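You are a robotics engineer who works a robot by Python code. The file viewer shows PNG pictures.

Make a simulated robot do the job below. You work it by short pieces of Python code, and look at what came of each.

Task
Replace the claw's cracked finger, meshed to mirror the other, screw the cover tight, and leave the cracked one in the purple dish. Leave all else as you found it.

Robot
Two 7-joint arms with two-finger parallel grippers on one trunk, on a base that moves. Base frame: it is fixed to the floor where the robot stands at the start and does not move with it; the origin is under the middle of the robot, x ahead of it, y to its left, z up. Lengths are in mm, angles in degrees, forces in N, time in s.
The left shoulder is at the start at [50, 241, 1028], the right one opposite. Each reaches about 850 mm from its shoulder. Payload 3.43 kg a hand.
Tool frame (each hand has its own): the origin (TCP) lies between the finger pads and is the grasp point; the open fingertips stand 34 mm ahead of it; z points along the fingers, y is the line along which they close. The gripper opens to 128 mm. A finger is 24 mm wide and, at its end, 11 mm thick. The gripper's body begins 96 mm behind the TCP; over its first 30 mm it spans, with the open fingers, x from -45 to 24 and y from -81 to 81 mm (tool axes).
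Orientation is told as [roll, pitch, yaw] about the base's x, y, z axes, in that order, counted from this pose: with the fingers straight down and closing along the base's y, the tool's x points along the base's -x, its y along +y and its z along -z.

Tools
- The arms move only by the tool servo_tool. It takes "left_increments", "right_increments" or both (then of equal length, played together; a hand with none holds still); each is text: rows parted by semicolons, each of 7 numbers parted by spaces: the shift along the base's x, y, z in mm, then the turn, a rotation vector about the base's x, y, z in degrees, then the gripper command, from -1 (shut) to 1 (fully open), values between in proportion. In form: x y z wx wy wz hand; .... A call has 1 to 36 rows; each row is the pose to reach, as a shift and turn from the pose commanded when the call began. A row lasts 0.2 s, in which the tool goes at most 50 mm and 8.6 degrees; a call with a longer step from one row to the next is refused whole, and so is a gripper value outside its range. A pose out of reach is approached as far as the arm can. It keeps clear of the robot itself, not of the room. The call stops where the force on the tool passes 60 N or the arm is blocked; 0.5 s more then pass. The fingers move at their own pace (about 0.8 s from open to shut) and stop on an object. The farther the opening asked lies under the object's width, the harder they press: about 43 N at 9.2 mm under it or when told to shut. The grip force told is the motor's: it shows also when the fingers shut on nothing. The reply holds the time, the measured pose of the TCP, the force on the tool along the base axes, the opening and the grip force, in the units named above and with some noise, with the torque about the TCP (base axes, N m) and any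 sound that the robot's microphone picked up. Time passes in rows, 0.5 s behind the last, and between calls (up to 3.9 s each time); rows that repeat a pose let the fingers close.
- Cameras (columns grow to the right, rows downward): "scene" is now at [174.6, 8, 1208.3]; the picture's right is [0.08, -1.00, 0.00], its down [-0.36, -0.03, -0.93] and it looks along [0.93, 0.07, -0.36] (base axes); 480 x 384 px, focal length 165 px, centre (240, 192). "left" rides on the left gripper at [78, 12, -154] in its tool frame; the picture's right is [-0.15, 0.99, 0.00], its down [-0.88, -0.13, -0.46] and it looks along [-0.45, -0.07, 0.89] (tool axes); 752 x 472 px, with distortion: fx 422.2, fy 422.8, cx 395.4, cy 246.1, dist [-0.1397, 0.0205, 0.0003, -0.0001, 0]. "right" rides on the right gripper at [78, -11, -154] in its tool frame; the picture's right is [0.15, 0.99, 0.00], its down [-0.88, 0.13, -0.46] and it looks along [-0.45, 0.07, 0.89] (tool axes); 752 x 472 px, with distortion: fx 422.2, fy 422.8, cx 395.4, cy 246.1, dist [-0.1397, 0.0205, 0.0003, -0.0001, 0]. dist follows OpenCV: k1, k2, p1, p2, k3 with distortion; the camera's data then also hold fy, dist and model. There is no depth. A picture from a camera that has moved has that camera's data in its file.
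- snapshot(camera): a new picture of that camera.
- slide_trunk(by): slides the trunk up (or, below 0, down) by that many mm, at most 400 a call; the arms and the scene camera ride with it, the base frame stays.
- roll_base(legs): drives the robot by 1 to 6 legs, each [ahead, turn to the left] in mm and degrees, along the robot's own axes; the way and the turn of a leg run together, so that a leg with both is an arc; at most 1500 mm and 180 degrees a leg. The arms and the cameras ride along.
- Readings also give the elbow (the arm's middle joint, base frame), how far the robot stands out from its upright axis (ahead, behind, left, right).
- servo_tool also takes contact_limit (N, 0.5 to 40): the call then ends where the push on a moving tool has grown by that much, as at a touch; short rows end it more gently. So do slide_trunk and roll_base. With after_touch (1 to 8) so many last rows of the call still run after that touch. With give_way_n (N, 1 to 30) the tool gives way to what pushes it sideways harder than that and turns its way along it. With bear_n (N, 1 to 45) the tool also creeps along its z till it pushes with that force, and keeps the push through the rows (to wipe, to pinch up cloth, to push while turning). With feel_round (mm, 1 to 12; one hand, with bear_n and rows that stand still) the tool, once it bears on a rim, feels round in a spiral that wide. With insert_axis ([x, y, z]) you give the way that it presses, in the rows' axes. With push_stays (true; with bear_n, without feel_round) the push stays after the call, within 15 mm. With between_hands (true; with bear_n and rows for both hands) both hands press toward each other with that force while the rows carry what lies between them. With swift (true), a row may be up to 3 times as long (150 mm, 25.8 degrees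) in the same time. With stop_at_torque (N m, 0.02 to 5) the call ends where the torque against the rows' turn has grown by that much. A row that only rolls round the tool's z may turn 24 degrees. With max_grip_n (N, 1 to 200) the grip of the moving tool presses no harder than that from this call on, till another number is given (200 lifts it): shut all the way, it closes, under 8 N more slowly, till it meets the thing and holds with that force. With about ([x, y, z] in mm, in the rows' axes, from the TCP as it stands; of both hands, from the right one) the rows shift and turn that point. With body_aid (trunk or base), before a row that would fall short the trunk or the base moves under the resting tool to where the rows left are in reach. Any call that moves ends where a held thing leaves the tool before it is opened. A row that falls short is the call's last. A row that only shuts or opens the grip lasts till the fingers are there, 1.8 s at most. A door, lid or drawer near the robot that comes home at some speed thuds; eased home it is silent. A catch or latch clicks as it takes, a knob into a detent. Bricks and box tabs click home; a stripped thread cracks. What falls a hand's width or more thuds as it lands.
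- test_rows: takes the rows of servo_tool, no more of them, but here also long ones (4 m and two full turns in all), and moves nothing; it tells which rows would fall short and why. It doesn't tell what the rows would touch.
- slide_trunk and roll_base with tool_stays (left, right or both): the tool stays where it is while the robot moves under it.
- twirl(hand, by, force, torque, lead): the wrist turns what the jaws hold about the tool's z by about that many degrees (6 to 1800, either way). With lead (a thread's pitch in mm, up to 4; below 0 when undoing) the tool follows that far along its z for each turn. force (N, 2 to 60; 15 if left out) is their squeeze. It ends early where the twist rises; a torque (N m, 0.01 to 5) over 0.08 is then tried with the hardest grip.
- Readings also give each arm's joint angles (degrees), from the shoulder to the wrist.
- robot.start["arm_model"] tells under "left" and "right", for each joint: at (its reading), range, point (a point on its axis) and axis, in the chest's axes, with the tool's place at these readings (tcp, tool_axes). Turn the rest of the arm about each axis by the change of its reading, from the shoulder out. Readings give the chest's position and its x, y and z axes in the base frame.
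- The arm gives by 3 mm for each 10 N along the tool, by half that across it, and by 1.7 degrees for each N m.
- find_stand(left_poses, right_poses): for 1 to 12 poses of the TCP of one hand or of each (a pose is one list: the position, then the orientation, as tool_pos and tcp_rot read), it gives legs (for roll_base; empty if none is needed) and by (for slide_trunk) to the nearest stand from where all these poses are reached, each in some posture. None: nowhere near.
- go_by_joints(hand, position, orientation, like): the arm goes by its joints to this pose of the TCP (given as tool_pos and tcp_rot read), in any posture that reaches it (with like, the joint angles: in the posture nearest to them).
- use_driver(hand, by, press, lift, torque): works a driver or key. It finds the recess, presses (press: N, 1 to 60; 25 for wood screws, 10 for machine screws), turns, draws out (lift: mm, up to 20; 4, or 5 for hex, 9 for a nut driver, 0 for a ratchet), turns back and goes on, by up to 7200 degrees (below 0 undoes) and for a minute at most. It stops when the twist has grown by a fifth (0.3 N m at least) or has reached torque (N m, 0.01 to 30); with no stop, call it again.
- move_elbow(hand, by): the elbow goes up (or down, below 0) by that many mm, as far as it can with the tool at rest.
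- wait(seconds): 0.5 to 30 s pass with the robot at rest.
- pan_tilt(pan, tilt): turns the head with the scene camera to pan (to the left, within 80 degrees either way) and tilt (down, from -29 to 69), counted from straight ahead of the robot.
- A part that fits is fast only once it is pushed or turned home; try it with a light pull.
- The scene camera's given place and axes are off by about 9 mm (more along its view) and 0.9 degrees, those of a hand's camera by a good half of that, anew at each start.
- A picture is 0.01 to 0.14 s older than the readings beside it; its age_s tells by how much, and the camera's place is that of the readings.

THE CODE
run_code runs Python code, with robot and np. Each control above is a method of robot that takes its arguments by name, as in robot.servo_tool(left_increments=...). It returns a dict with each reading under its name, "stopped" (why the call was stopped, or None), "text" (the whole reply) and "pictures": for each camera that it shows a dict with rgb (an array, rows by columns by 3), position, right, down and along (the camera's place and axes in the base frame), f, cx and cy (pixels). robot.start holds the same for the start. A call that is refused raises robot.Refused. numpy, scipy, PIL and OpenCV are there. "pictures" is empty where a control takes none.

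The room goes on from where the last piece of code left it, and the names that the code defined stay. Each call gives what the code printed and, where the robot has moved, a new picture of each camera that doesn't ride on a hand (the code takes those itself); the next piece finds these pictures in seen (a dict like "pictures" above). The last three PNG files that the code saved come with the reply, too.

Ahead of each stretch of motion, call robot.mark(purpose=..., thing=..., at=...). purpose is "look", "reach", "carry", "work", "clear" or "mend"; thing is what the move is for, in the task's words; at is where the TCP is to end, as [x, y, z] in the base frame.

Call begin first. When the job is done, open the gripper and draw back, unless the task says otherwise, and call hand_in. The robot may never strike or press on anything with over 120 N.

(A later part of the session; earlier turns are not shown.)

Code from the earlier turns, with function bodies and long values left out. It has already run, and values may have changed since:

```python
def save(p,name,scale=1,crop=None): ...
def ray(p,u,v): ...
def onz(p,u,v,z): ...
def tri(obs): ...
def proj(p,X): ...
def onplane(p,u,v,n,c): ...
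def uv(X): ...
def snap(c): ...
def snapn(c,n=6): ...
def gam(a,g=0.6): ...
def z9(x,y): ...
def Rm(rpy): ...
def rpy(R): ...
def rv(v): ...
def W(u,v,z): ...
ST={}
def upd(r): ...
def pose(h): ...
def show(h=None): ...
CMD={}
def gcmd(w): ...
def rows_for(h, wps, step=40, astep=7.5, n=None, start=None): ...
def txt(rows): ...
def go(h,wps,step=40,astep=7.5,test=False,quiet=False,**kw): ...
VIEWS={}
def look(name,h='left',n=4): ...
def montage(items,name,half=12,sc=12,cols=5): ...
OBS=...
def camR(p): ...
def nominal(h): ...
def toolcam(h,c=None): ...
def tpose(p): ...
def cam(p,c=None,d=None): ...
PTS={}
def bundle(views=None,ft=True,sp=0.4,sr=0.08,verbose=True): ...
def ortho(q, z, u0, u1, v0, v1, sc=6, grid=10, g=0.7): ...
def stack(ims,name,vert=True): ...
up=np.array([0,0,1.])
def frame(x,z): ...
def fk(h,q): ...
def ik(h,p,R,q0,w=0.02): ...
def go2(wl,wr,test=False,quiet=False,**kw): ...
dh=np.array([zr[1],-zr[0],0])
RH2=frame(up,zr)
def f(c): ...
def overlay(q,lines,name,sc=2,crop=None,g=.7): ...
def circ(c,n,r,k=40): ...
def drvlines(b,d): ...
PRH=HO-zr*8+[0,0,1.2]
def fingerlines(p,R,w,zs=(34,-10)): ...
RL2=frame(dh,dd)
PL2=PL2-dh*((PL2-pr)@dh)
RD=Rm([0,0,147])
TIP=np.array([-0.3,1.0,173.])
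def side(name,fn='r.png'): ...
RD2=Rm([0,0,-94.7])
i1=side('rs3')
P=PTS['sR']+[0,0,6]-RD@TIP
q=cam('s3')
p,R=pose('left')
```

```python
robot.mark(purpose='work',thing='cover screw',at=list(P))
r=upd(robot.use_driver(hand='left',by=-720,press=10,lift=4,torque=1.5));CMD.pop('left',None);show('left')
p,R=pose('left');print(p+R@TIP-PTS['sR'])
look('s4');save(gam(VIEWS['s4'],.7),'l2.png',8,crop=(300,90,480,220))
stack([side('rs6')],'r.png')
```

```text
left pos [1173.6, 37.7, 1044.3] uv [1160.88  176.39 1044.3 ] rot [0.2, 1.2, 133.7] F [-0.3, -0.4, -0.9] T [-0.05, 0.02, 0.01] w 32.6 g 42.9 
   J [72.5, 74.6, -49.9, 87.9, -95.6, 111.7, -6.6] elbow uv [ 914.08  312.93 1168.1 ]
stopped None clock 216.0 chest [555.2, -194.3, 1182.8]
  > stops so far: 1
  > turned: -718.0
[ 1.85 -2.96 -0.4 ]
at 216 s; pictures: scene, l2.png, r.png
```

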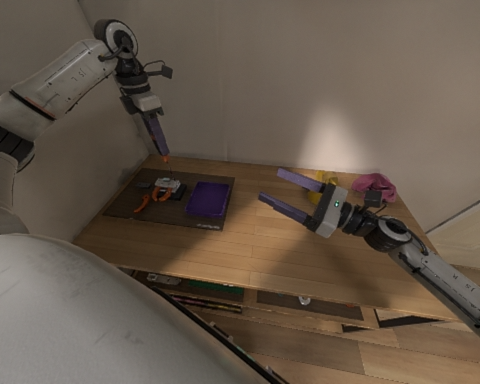

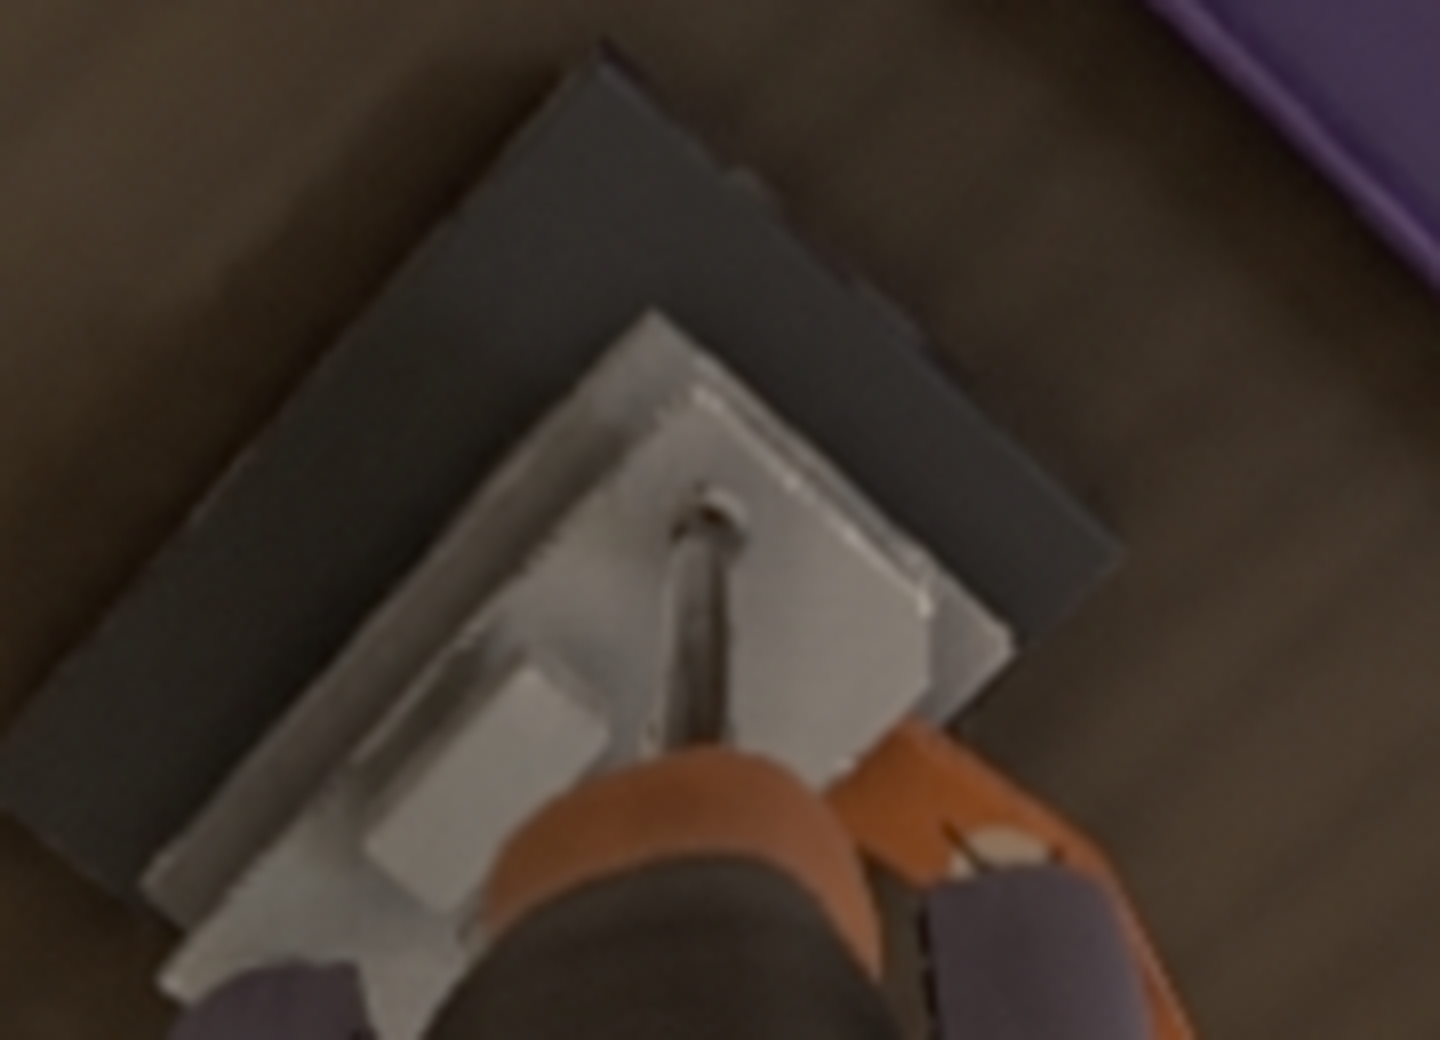

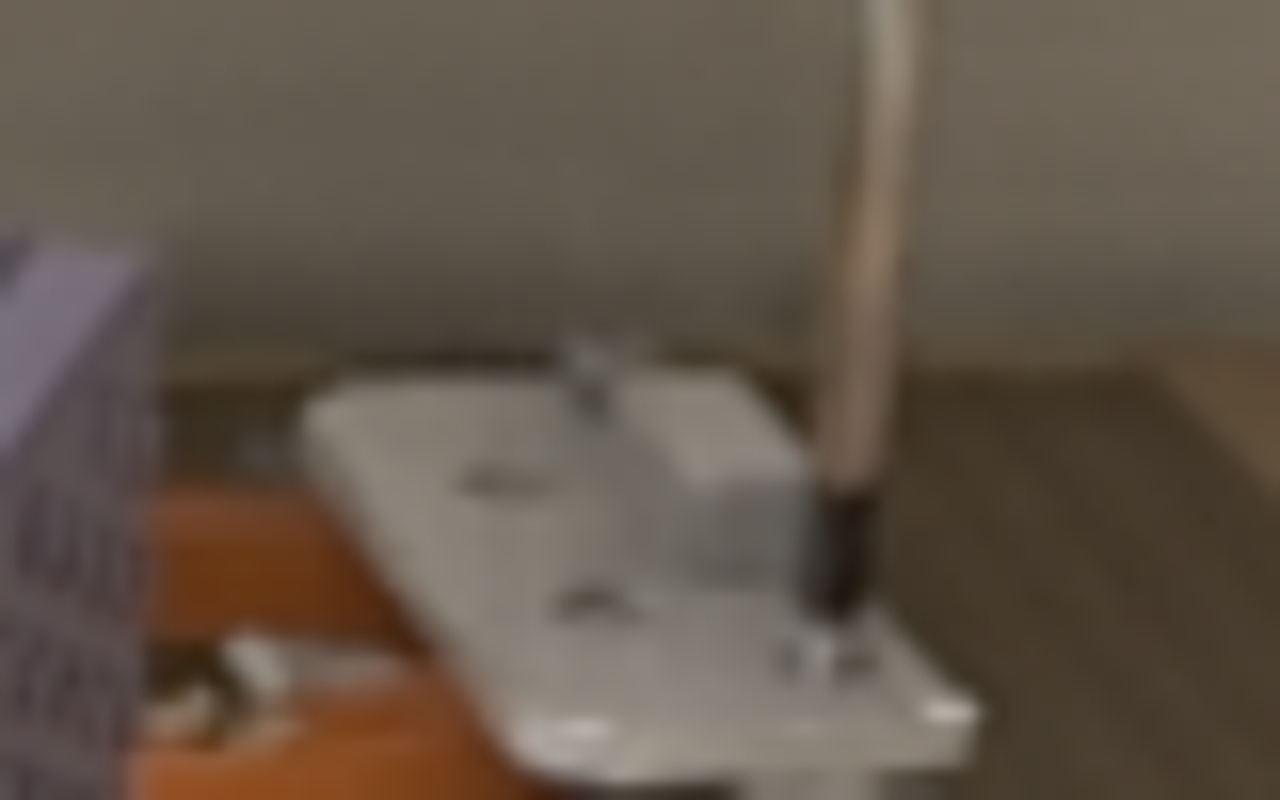

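```python
p,R=pose('left');print('tip in tool',R.T@(PTS['sR']-p))
robot.mark(purpose='carry',thing='screwdriver',at=list(PL2))
RL3=RL2@rv([0,1.0,0]);print(RL3@np.array([-3.2,0,173])/173@dh)
go2([(p+[0,0,7],R,-1,1),(p+[0,0,22],R,-1,1),(p*.55+PL2*.45+[0,0,22],Rm([0,0,141]),-1,4),(PL2,RL3,-1,5)],[(None,None,gcmd(52),11)])
look('h5');look('rh5','right')
p,R=pose('left');d=np.array([-3.2,1,173.]);d/=np.linalg.norm(d);L=drvlines(p+R@(-32*d),R@d)
overlay('h5',L,'l.png',4,crop=(280,130,500,350));overlay('rh5',L,'r.png',3,crop=(280,60,500,400))
```

```text
tip in tool [ -3.71   0.3  172.53]
-0.0010418861898867293
left pos [1053.1, -264.3, 1028.6] uv [1076.99 -137.75 1028.6 ] rot [1.5, 0.6, 146.8] F [0.5, -0.2, -0.8] T [-0.01, 0.0, 0.0] w 32.6 g 42.7 
   J [90.2, 40.1, -75.6, 98.6, -87.3, 102.7, 54.8] elbow uv [1017.25  154.63 1188.2 ]
right pos [1013.3, -329.0, 1012.5] uv [1045.13 -206.71 1012.5 ] rot [108.8, 89.9, -14.4] F [-0.2, 0.1, 0.2] T [-0.02, -0.01, 0.01] w 52.2 g 0.1 
   J [53.0, 29.2, -71.2, 93.1, -32.5, 27.6, -89.2] elbow uv [ 689.8  -582.32 1018.9 ]
stopped None clock 218.7 chest [555.3, -194.3, 1182.9]
  > left joints allow a turn about the tool's z of: [220.0, -110.0]
  > right joints allow a turn about the tool's z of: [330.0, -100.0]
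  > stops so far: 1
at 219 s; pictures: scene, l.png, r.png
```

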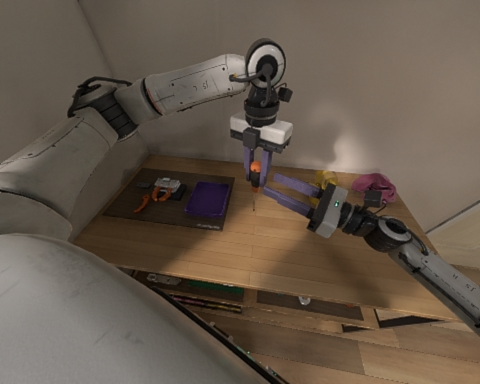

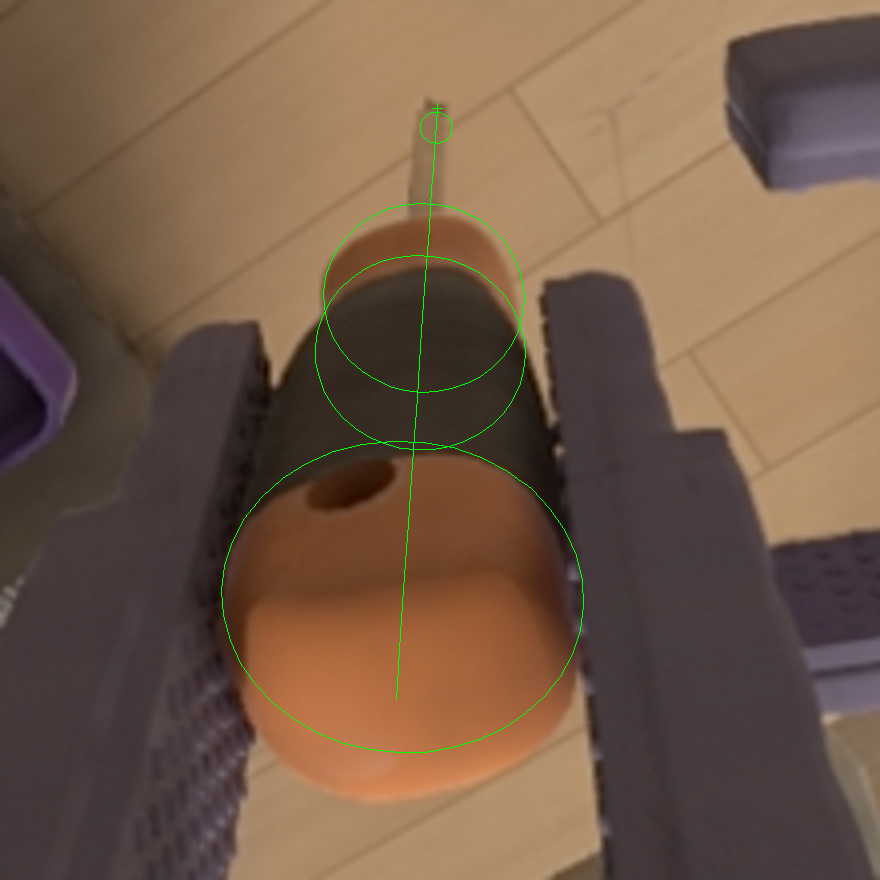

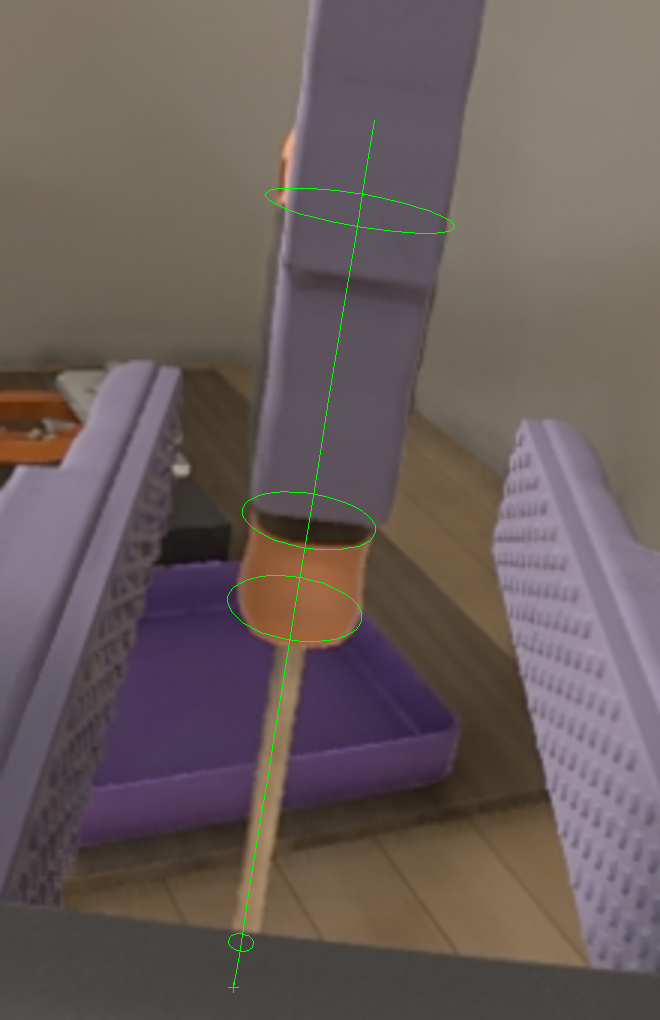

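```python
p,R=pose('left');CMD.clear()
PR=PRH+dh*((p-PRH)@dh)
robot.mark(purpose='reach',thing='screwdriver',at=list(PR))
go('right',[(PR,RH2,gcmd(52),3),(PR,RH2,-1,1)]);print(ST['left_ft_force'],ST['left_wrist_torque'])
HAND_L2=pose('left');HAND_R2=pose('right')
if 27<ST['right_grip_width']<34 and np.linalg.norm(ST['left_ft_force'])<8:
    P=PTS['sR']+[0,0,34+22];RS=Rm([0,0,83.2])
    robot.mark(purpose='reach',thing='cover screw',at=list(P))
    g=gcmd(50)
    go('left',[(None,None,g,1),(p-R[:,2]*40,R,g,1),(p-R[:,2]*78,R,g,1),(p+[10,25,84],Rm([0,0,141]),g,1),(p+[25,65,75],Rm([0,0,134]),g,1),(P+[-5,-14,20],Rm([0,0,86]),gcmd(20),7),(P,RS,gcmd(20),1)])
    look('t0');q=cam('t0')
    overlay(q,[[PTS[k]] for k in('sL','sR','pL','pR','b1','hub','cBL','cBR')],'l.png',4,crop=(280,110,620,380))
    look('rh6','right');save(gam(VIEWS['rh6'],.7),'r.png',2)
```

```text
right pos [1050.3, -267.5, 1010.9] uv [1074.58 -141.26 1010.9 ] rot [122.5, 90.0, -0.7] F [0.8, -0.6, -0.1] T [-0.01, 0.0, 0.0] w 28.4 g 43.3 
   J [55.3, 17.7, -74.1, 85.6, -35.2, 23.1, -87.7] elbow uv [ 731.86 -532.99 1016.4 ]
stopped None clock 220.7 chest [555.3, -194.2, 1182.9]
  > right joints allow a turn about the tool's z of: [330.0, -100.0]
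  > stops so far: 1
[-0.3, 0.6, 0.8] [-0.02, 0.01, -0.01]
left pos [1173.9, 38.2, 926.8] uv [1161.12  176.93  926.8 ] rot [0.1, -0.2, 83.4] F [0.0, 0.2, -0.6] T [0.03, 0.01, -0.01] w 19.7 g 0.0 
   J [88.8, 78.5, -92.3, 89.5, -90.2, 86.7, -56.5] elbow uv [ 897.44  322.43 1179.  ]
stopped None clock 224.6 chest [555.3, -194.3, 1183.2]
  > left joints allow a turn about the tool's z of: [110.0, -220.0]
  > stops so far: 1
at 225 s; pictures: scene, l.png, r.png
```

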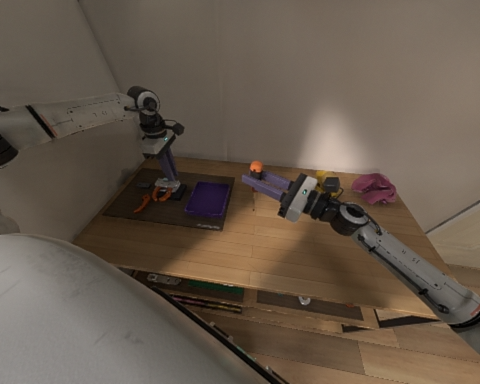

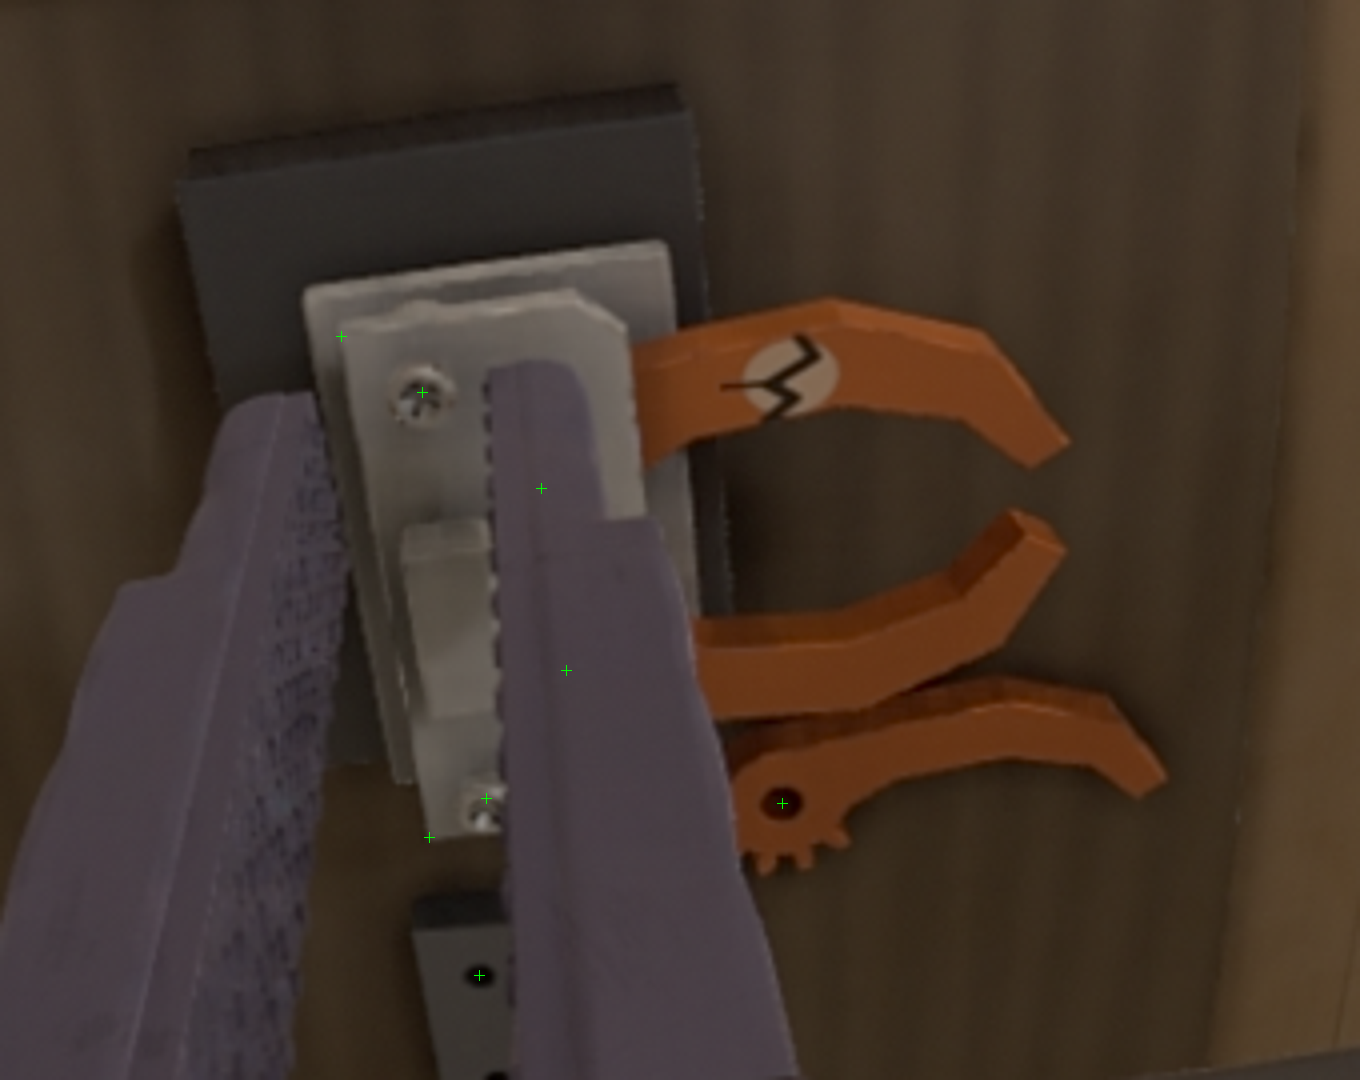

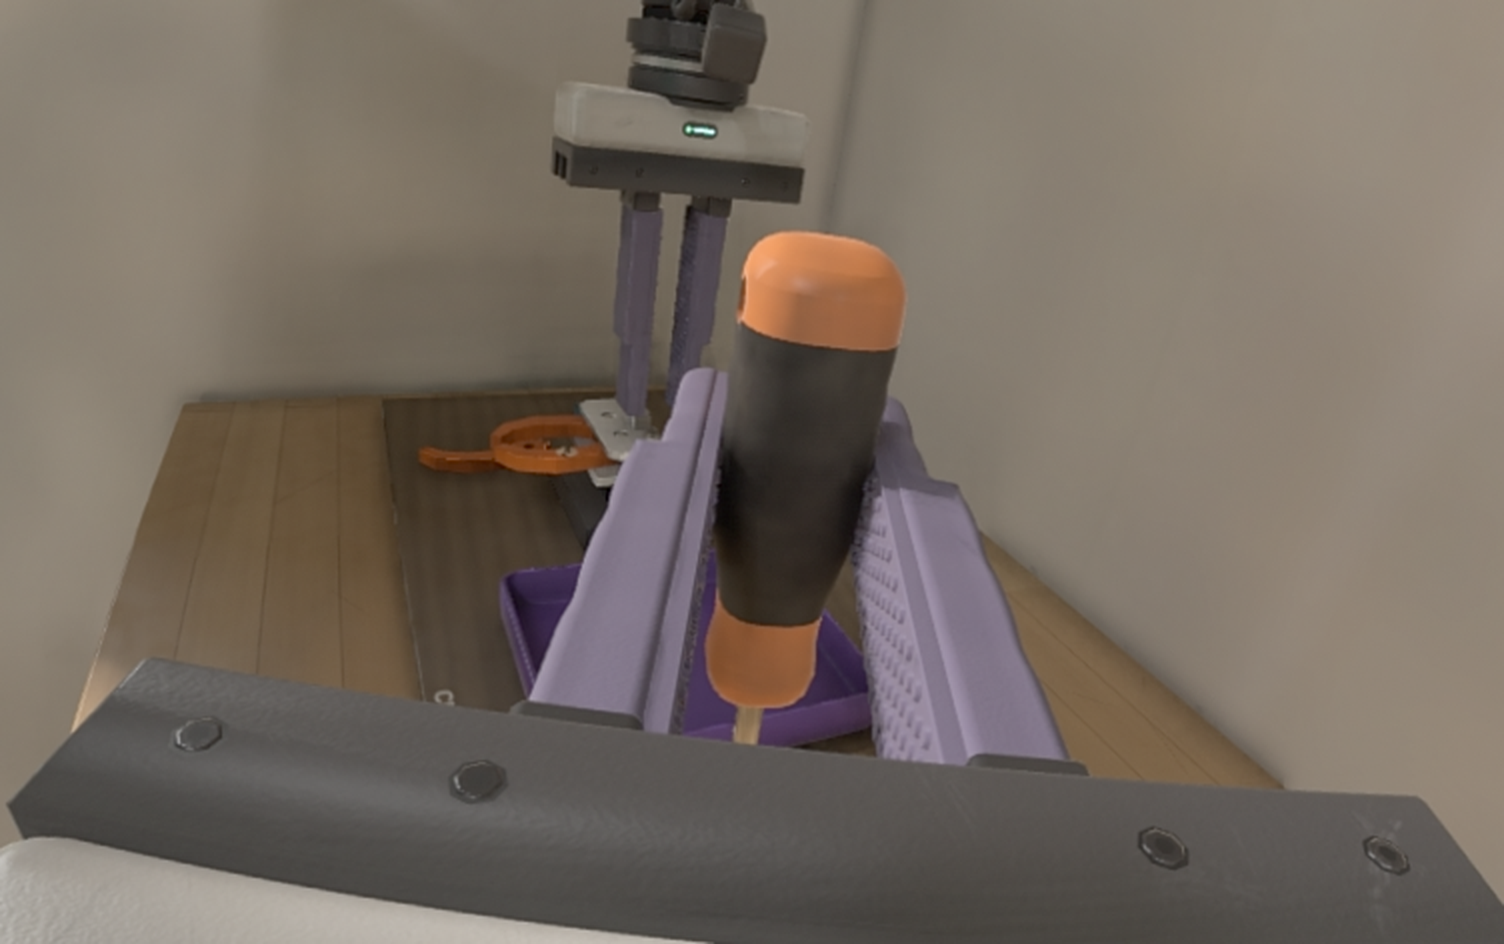

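```python
stack([ortho(k,880.5,1145,1175,165,255,sc=14,grid=5) for k in('a2','a3','a4')],'m1.png')
stack([ortho(k,868.5,1145,1175,165,255,sc=14,grid=5) for k in('a2','d0','t0')],'m2.png')
save(gam(VIEWS['t0'],.7),'l.png',16,crop=(350,180,430,260))
```

```text
at 225 s; pictures: m1.png, m2.png, l.png
```

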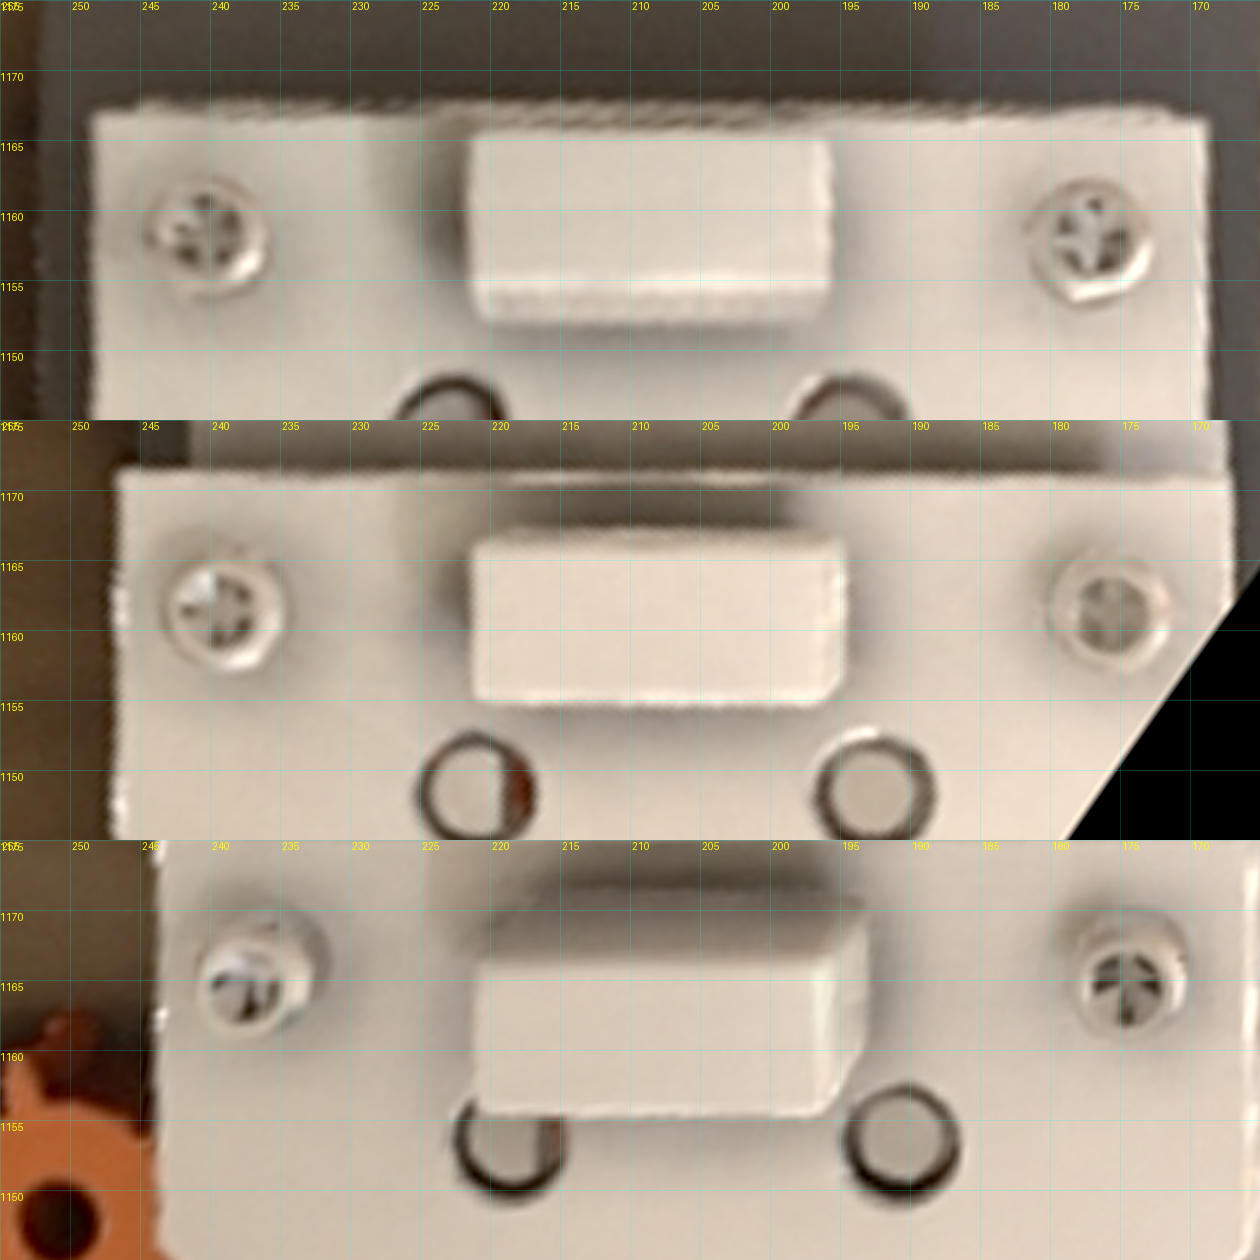

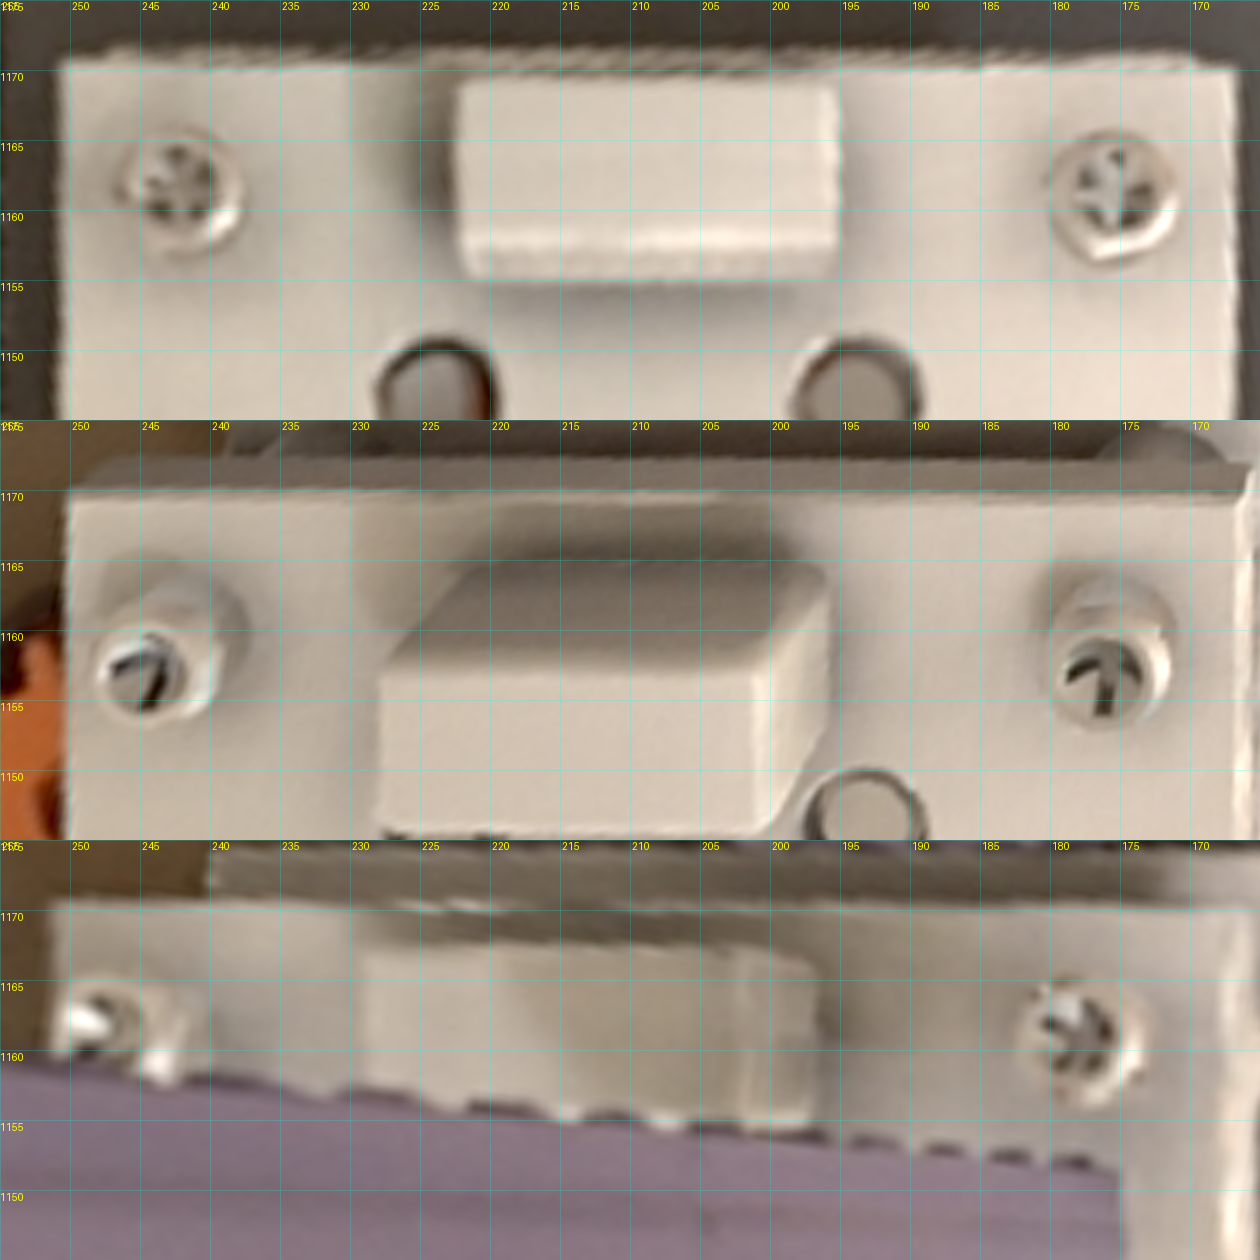

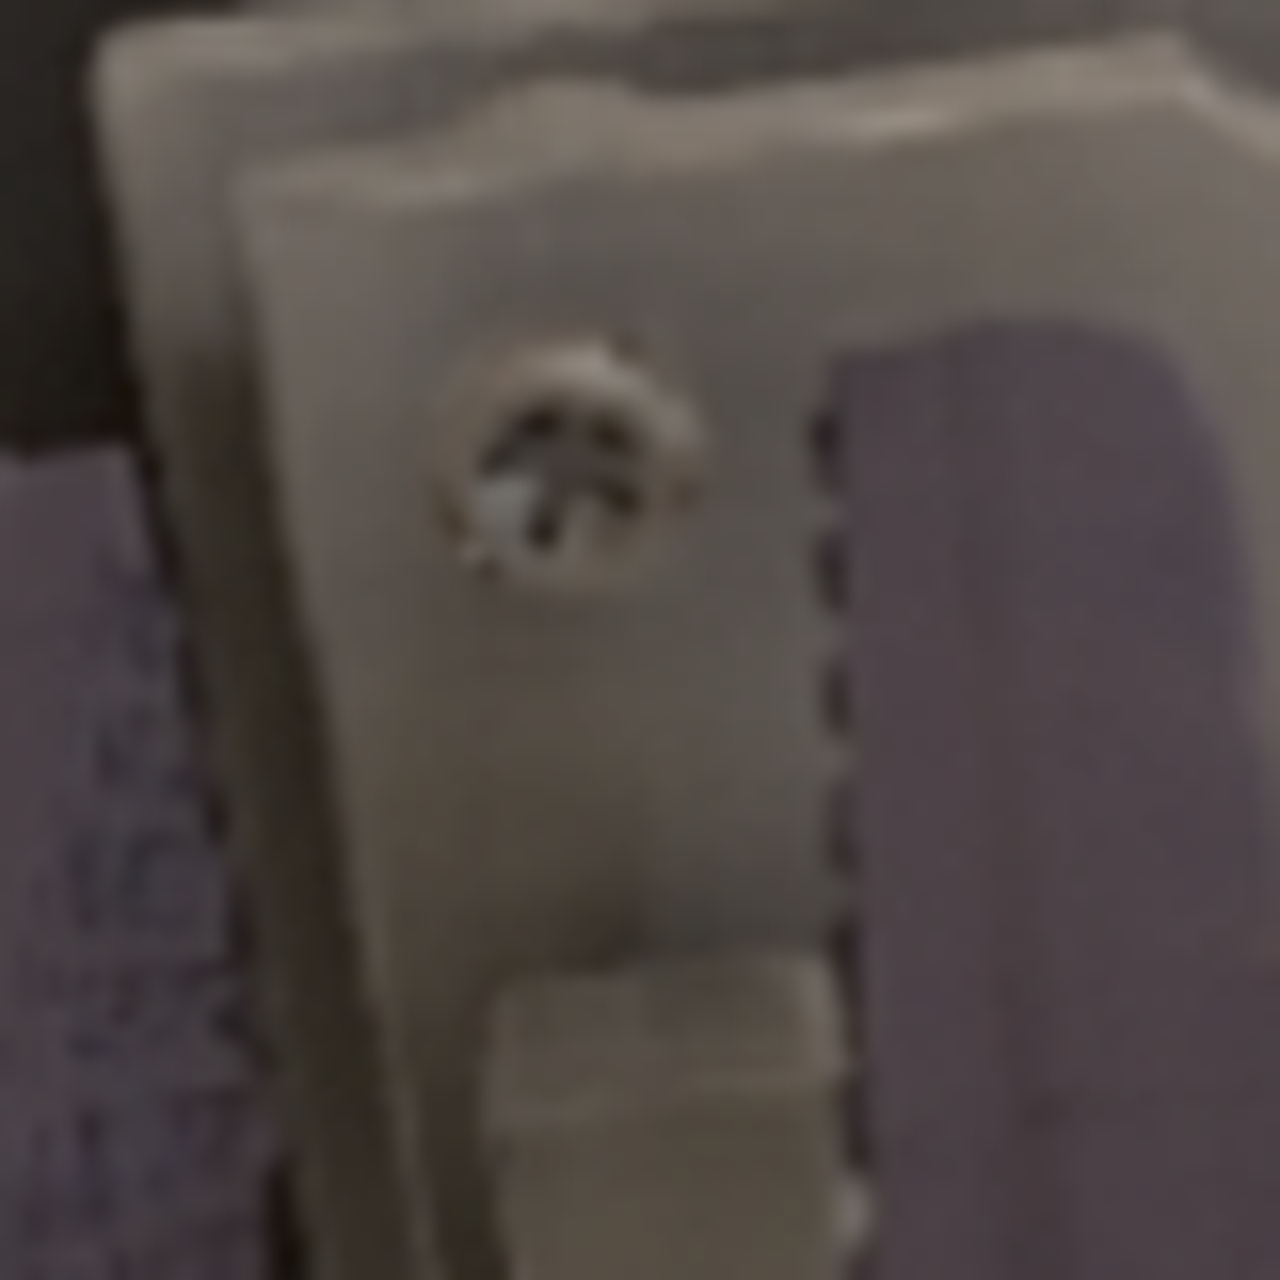

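```python
def mgo(h,wps,**kw):
    CMD.pop(h,None);return go(h,wps,**kw)
SR=W(1160.3,175.65,0);SL=W(1160.3,241.6,0)
robot.mark(purpose='reach',thing='cover screw',at=list(SR+[0,0,904]))
mgo('left',[(SR+[0,0,912],RS,gcmd(20),3),(SR+[0,0,907],RS,gcmd(20),2),(SR+[0,0,899],RS,gcmd(20),8)],contact_limit=2.5)
look('t1');save(gam(VIEWS['t1'],.7),'l.png',10,crop=(330,170,450,280))
```

```text
left pos [1173.4, 34.7, 903.8] uv [1161.04  173.39  903.8 ] rot [0.0, 0.3, 83.5] F [-0.1, 0.3, 1.7] T [0.04, -0.01, -0.02] w 19.7 g 0.1 
   J [86.0, 78.3, -93.1, 89.5, -90.5, 82.8, -56.3] elbow uv [ 902.75  321.75 1176.2 ]
stopped stopped in row 12 (left hand): the force on the tool changed by as much as was asked; the commanded pose now lies on the row's line, as far along as the tool got clock 227.4 chest [555.2, -194.2, 1183.1]
  > left joints allow a turn about the tool's z of: [110.0, -220.0]
  > stops so far: 1
  > stopped in row 12 (left hand): the force on the tool changed by as much as was asked; the commanded pose now lies on the row's line, as far along as the tool got
at 227 s; pictures: scene, l.png
```

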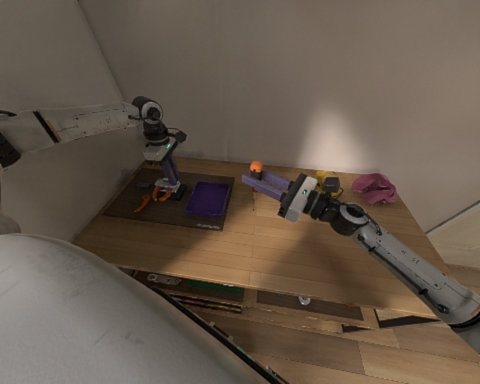

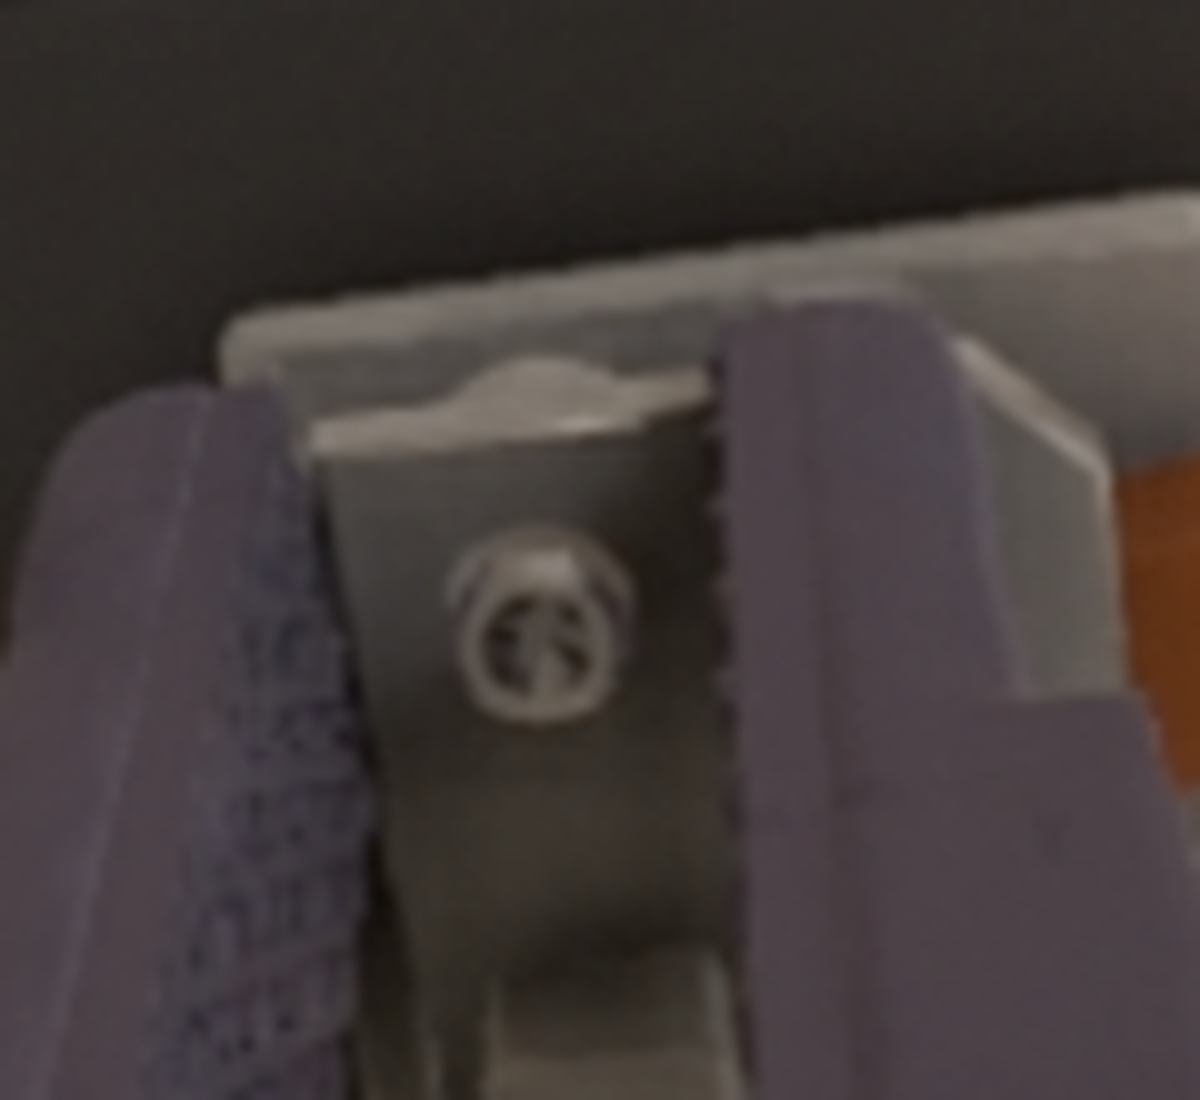

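```python
OBS['t0']=dict(hub=(280+781/4,110+803/4),b1=(280+480/4,110+976/4),cBL=(280+429/4,110+838/4),cBR=(350+236/16,180+215/16))
OBS['t1']=dict(cBR=(330+313/10,170+460/10))
bundle()
q=cam('t1')
L=[circ(SR+[0,0,z],up,rr) for z,rr in((869.3,4.5),(873.8,3.8))]+[[PTS['cBR']]]
stack([overlay(q,L,None,24,crop=(355,205,405,250)),overlay(q,[],None,24,crop=(370,205,400,250))],'l.png',vert=False)
q=cam('d0');stack([overlay(q,[circ(SR+[0,0,z],up,rr) for z,rr in((869.3,4.5),(872.3,3.8))],None,20,crop=(665,80,710,125)),overlay(q,[],None,20,crop=(665,80,710,125))],'l2.png',vert=False)
save(gam(VIEWS['t0'],.7),'m1.png',24,crop=(380,290,420,330))
```

```text
cal [ 7.95  6.38  0.5  -0.2  -0.33 -0.13 11.86  1.16 -0.02] sd [0.65 0.43 1.12 0.08 0.13 0.11 0.21 0.32 0.69] cost 16.106173853888517 165
a0 [ 0.09 -0.03  0.02 -0.   -0.02 -0.01]
a1 [-0.15  0.25  0.02  0.03 -0.02 -0.03]
a2 [ 0.52 -0.67 -0.15 -0.05  0.03  0.09]
a3 [-0.45  0.36  0.03  0.01 -0.   -0.02]
a4 [ 0.17 -0.22 -0.03  0.01 -0.02 -0.  ]
s0 [ 0.1  -0.    0.01  0.   -0.01  0.  ]
t0 [ 0.06 -0.2   0.04 -0.    0.01 -0.  ]
t1 [-0.38  0.35  0.05  0.01  0.01  0.  ]
b1 [1201.89  182.4   819.5 ] [1171.83  323.42  819.5 ] [0.37 0.56 1.49]
b2 [1205.78  212.66  818.66] [1172.12  353.94  818.66] [0.48 0.76 1.69]
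cBL [1192.15  110.19  868.7 ] [1170.72  250.57  868.7 ] [0.32 0.47 1.33]
cBR [1181.87   27.03  868.81] [1170.36  166.78  868.81] [0.4  0.36 1.38]
dtip [1259.04 -103.8   813.08] [1262.47   46.01  813.08] [0.94 0.7  1.74]
hub [1135.53  157.66  817.36] [1108.88  291.01  817.36] [0.34 0.49 1.46]
matFR [ 999.51 -159.87  805.11] [1011.41  -40.4   805.11] [0.74 0.72 1.84]
pL [1164.7    86.25  868.43] [1146.3   223.54  868.43] [0.27 0.32 1.28]
pR [1161.25   56.53  868.33] [1146.38  193.63  868.33] [0.27 0.29 1.24]
sL [1181.03  102.47  872.58] [1160.59  241.59  872.58] [0.31 0.4  1.3 ]
sR [1172.99   37.13  871.7 ] [1160.34  175.75  871.7 ] [0.31 0.32 1.29]
[ 0.26  0.13 -0.09 -0.37 -0.15  0.57  0.18 -0.5  -0.45  0.67 -0.14 -0.35]
at 227 s; pictures: l.png, l2.png, m1.png
```

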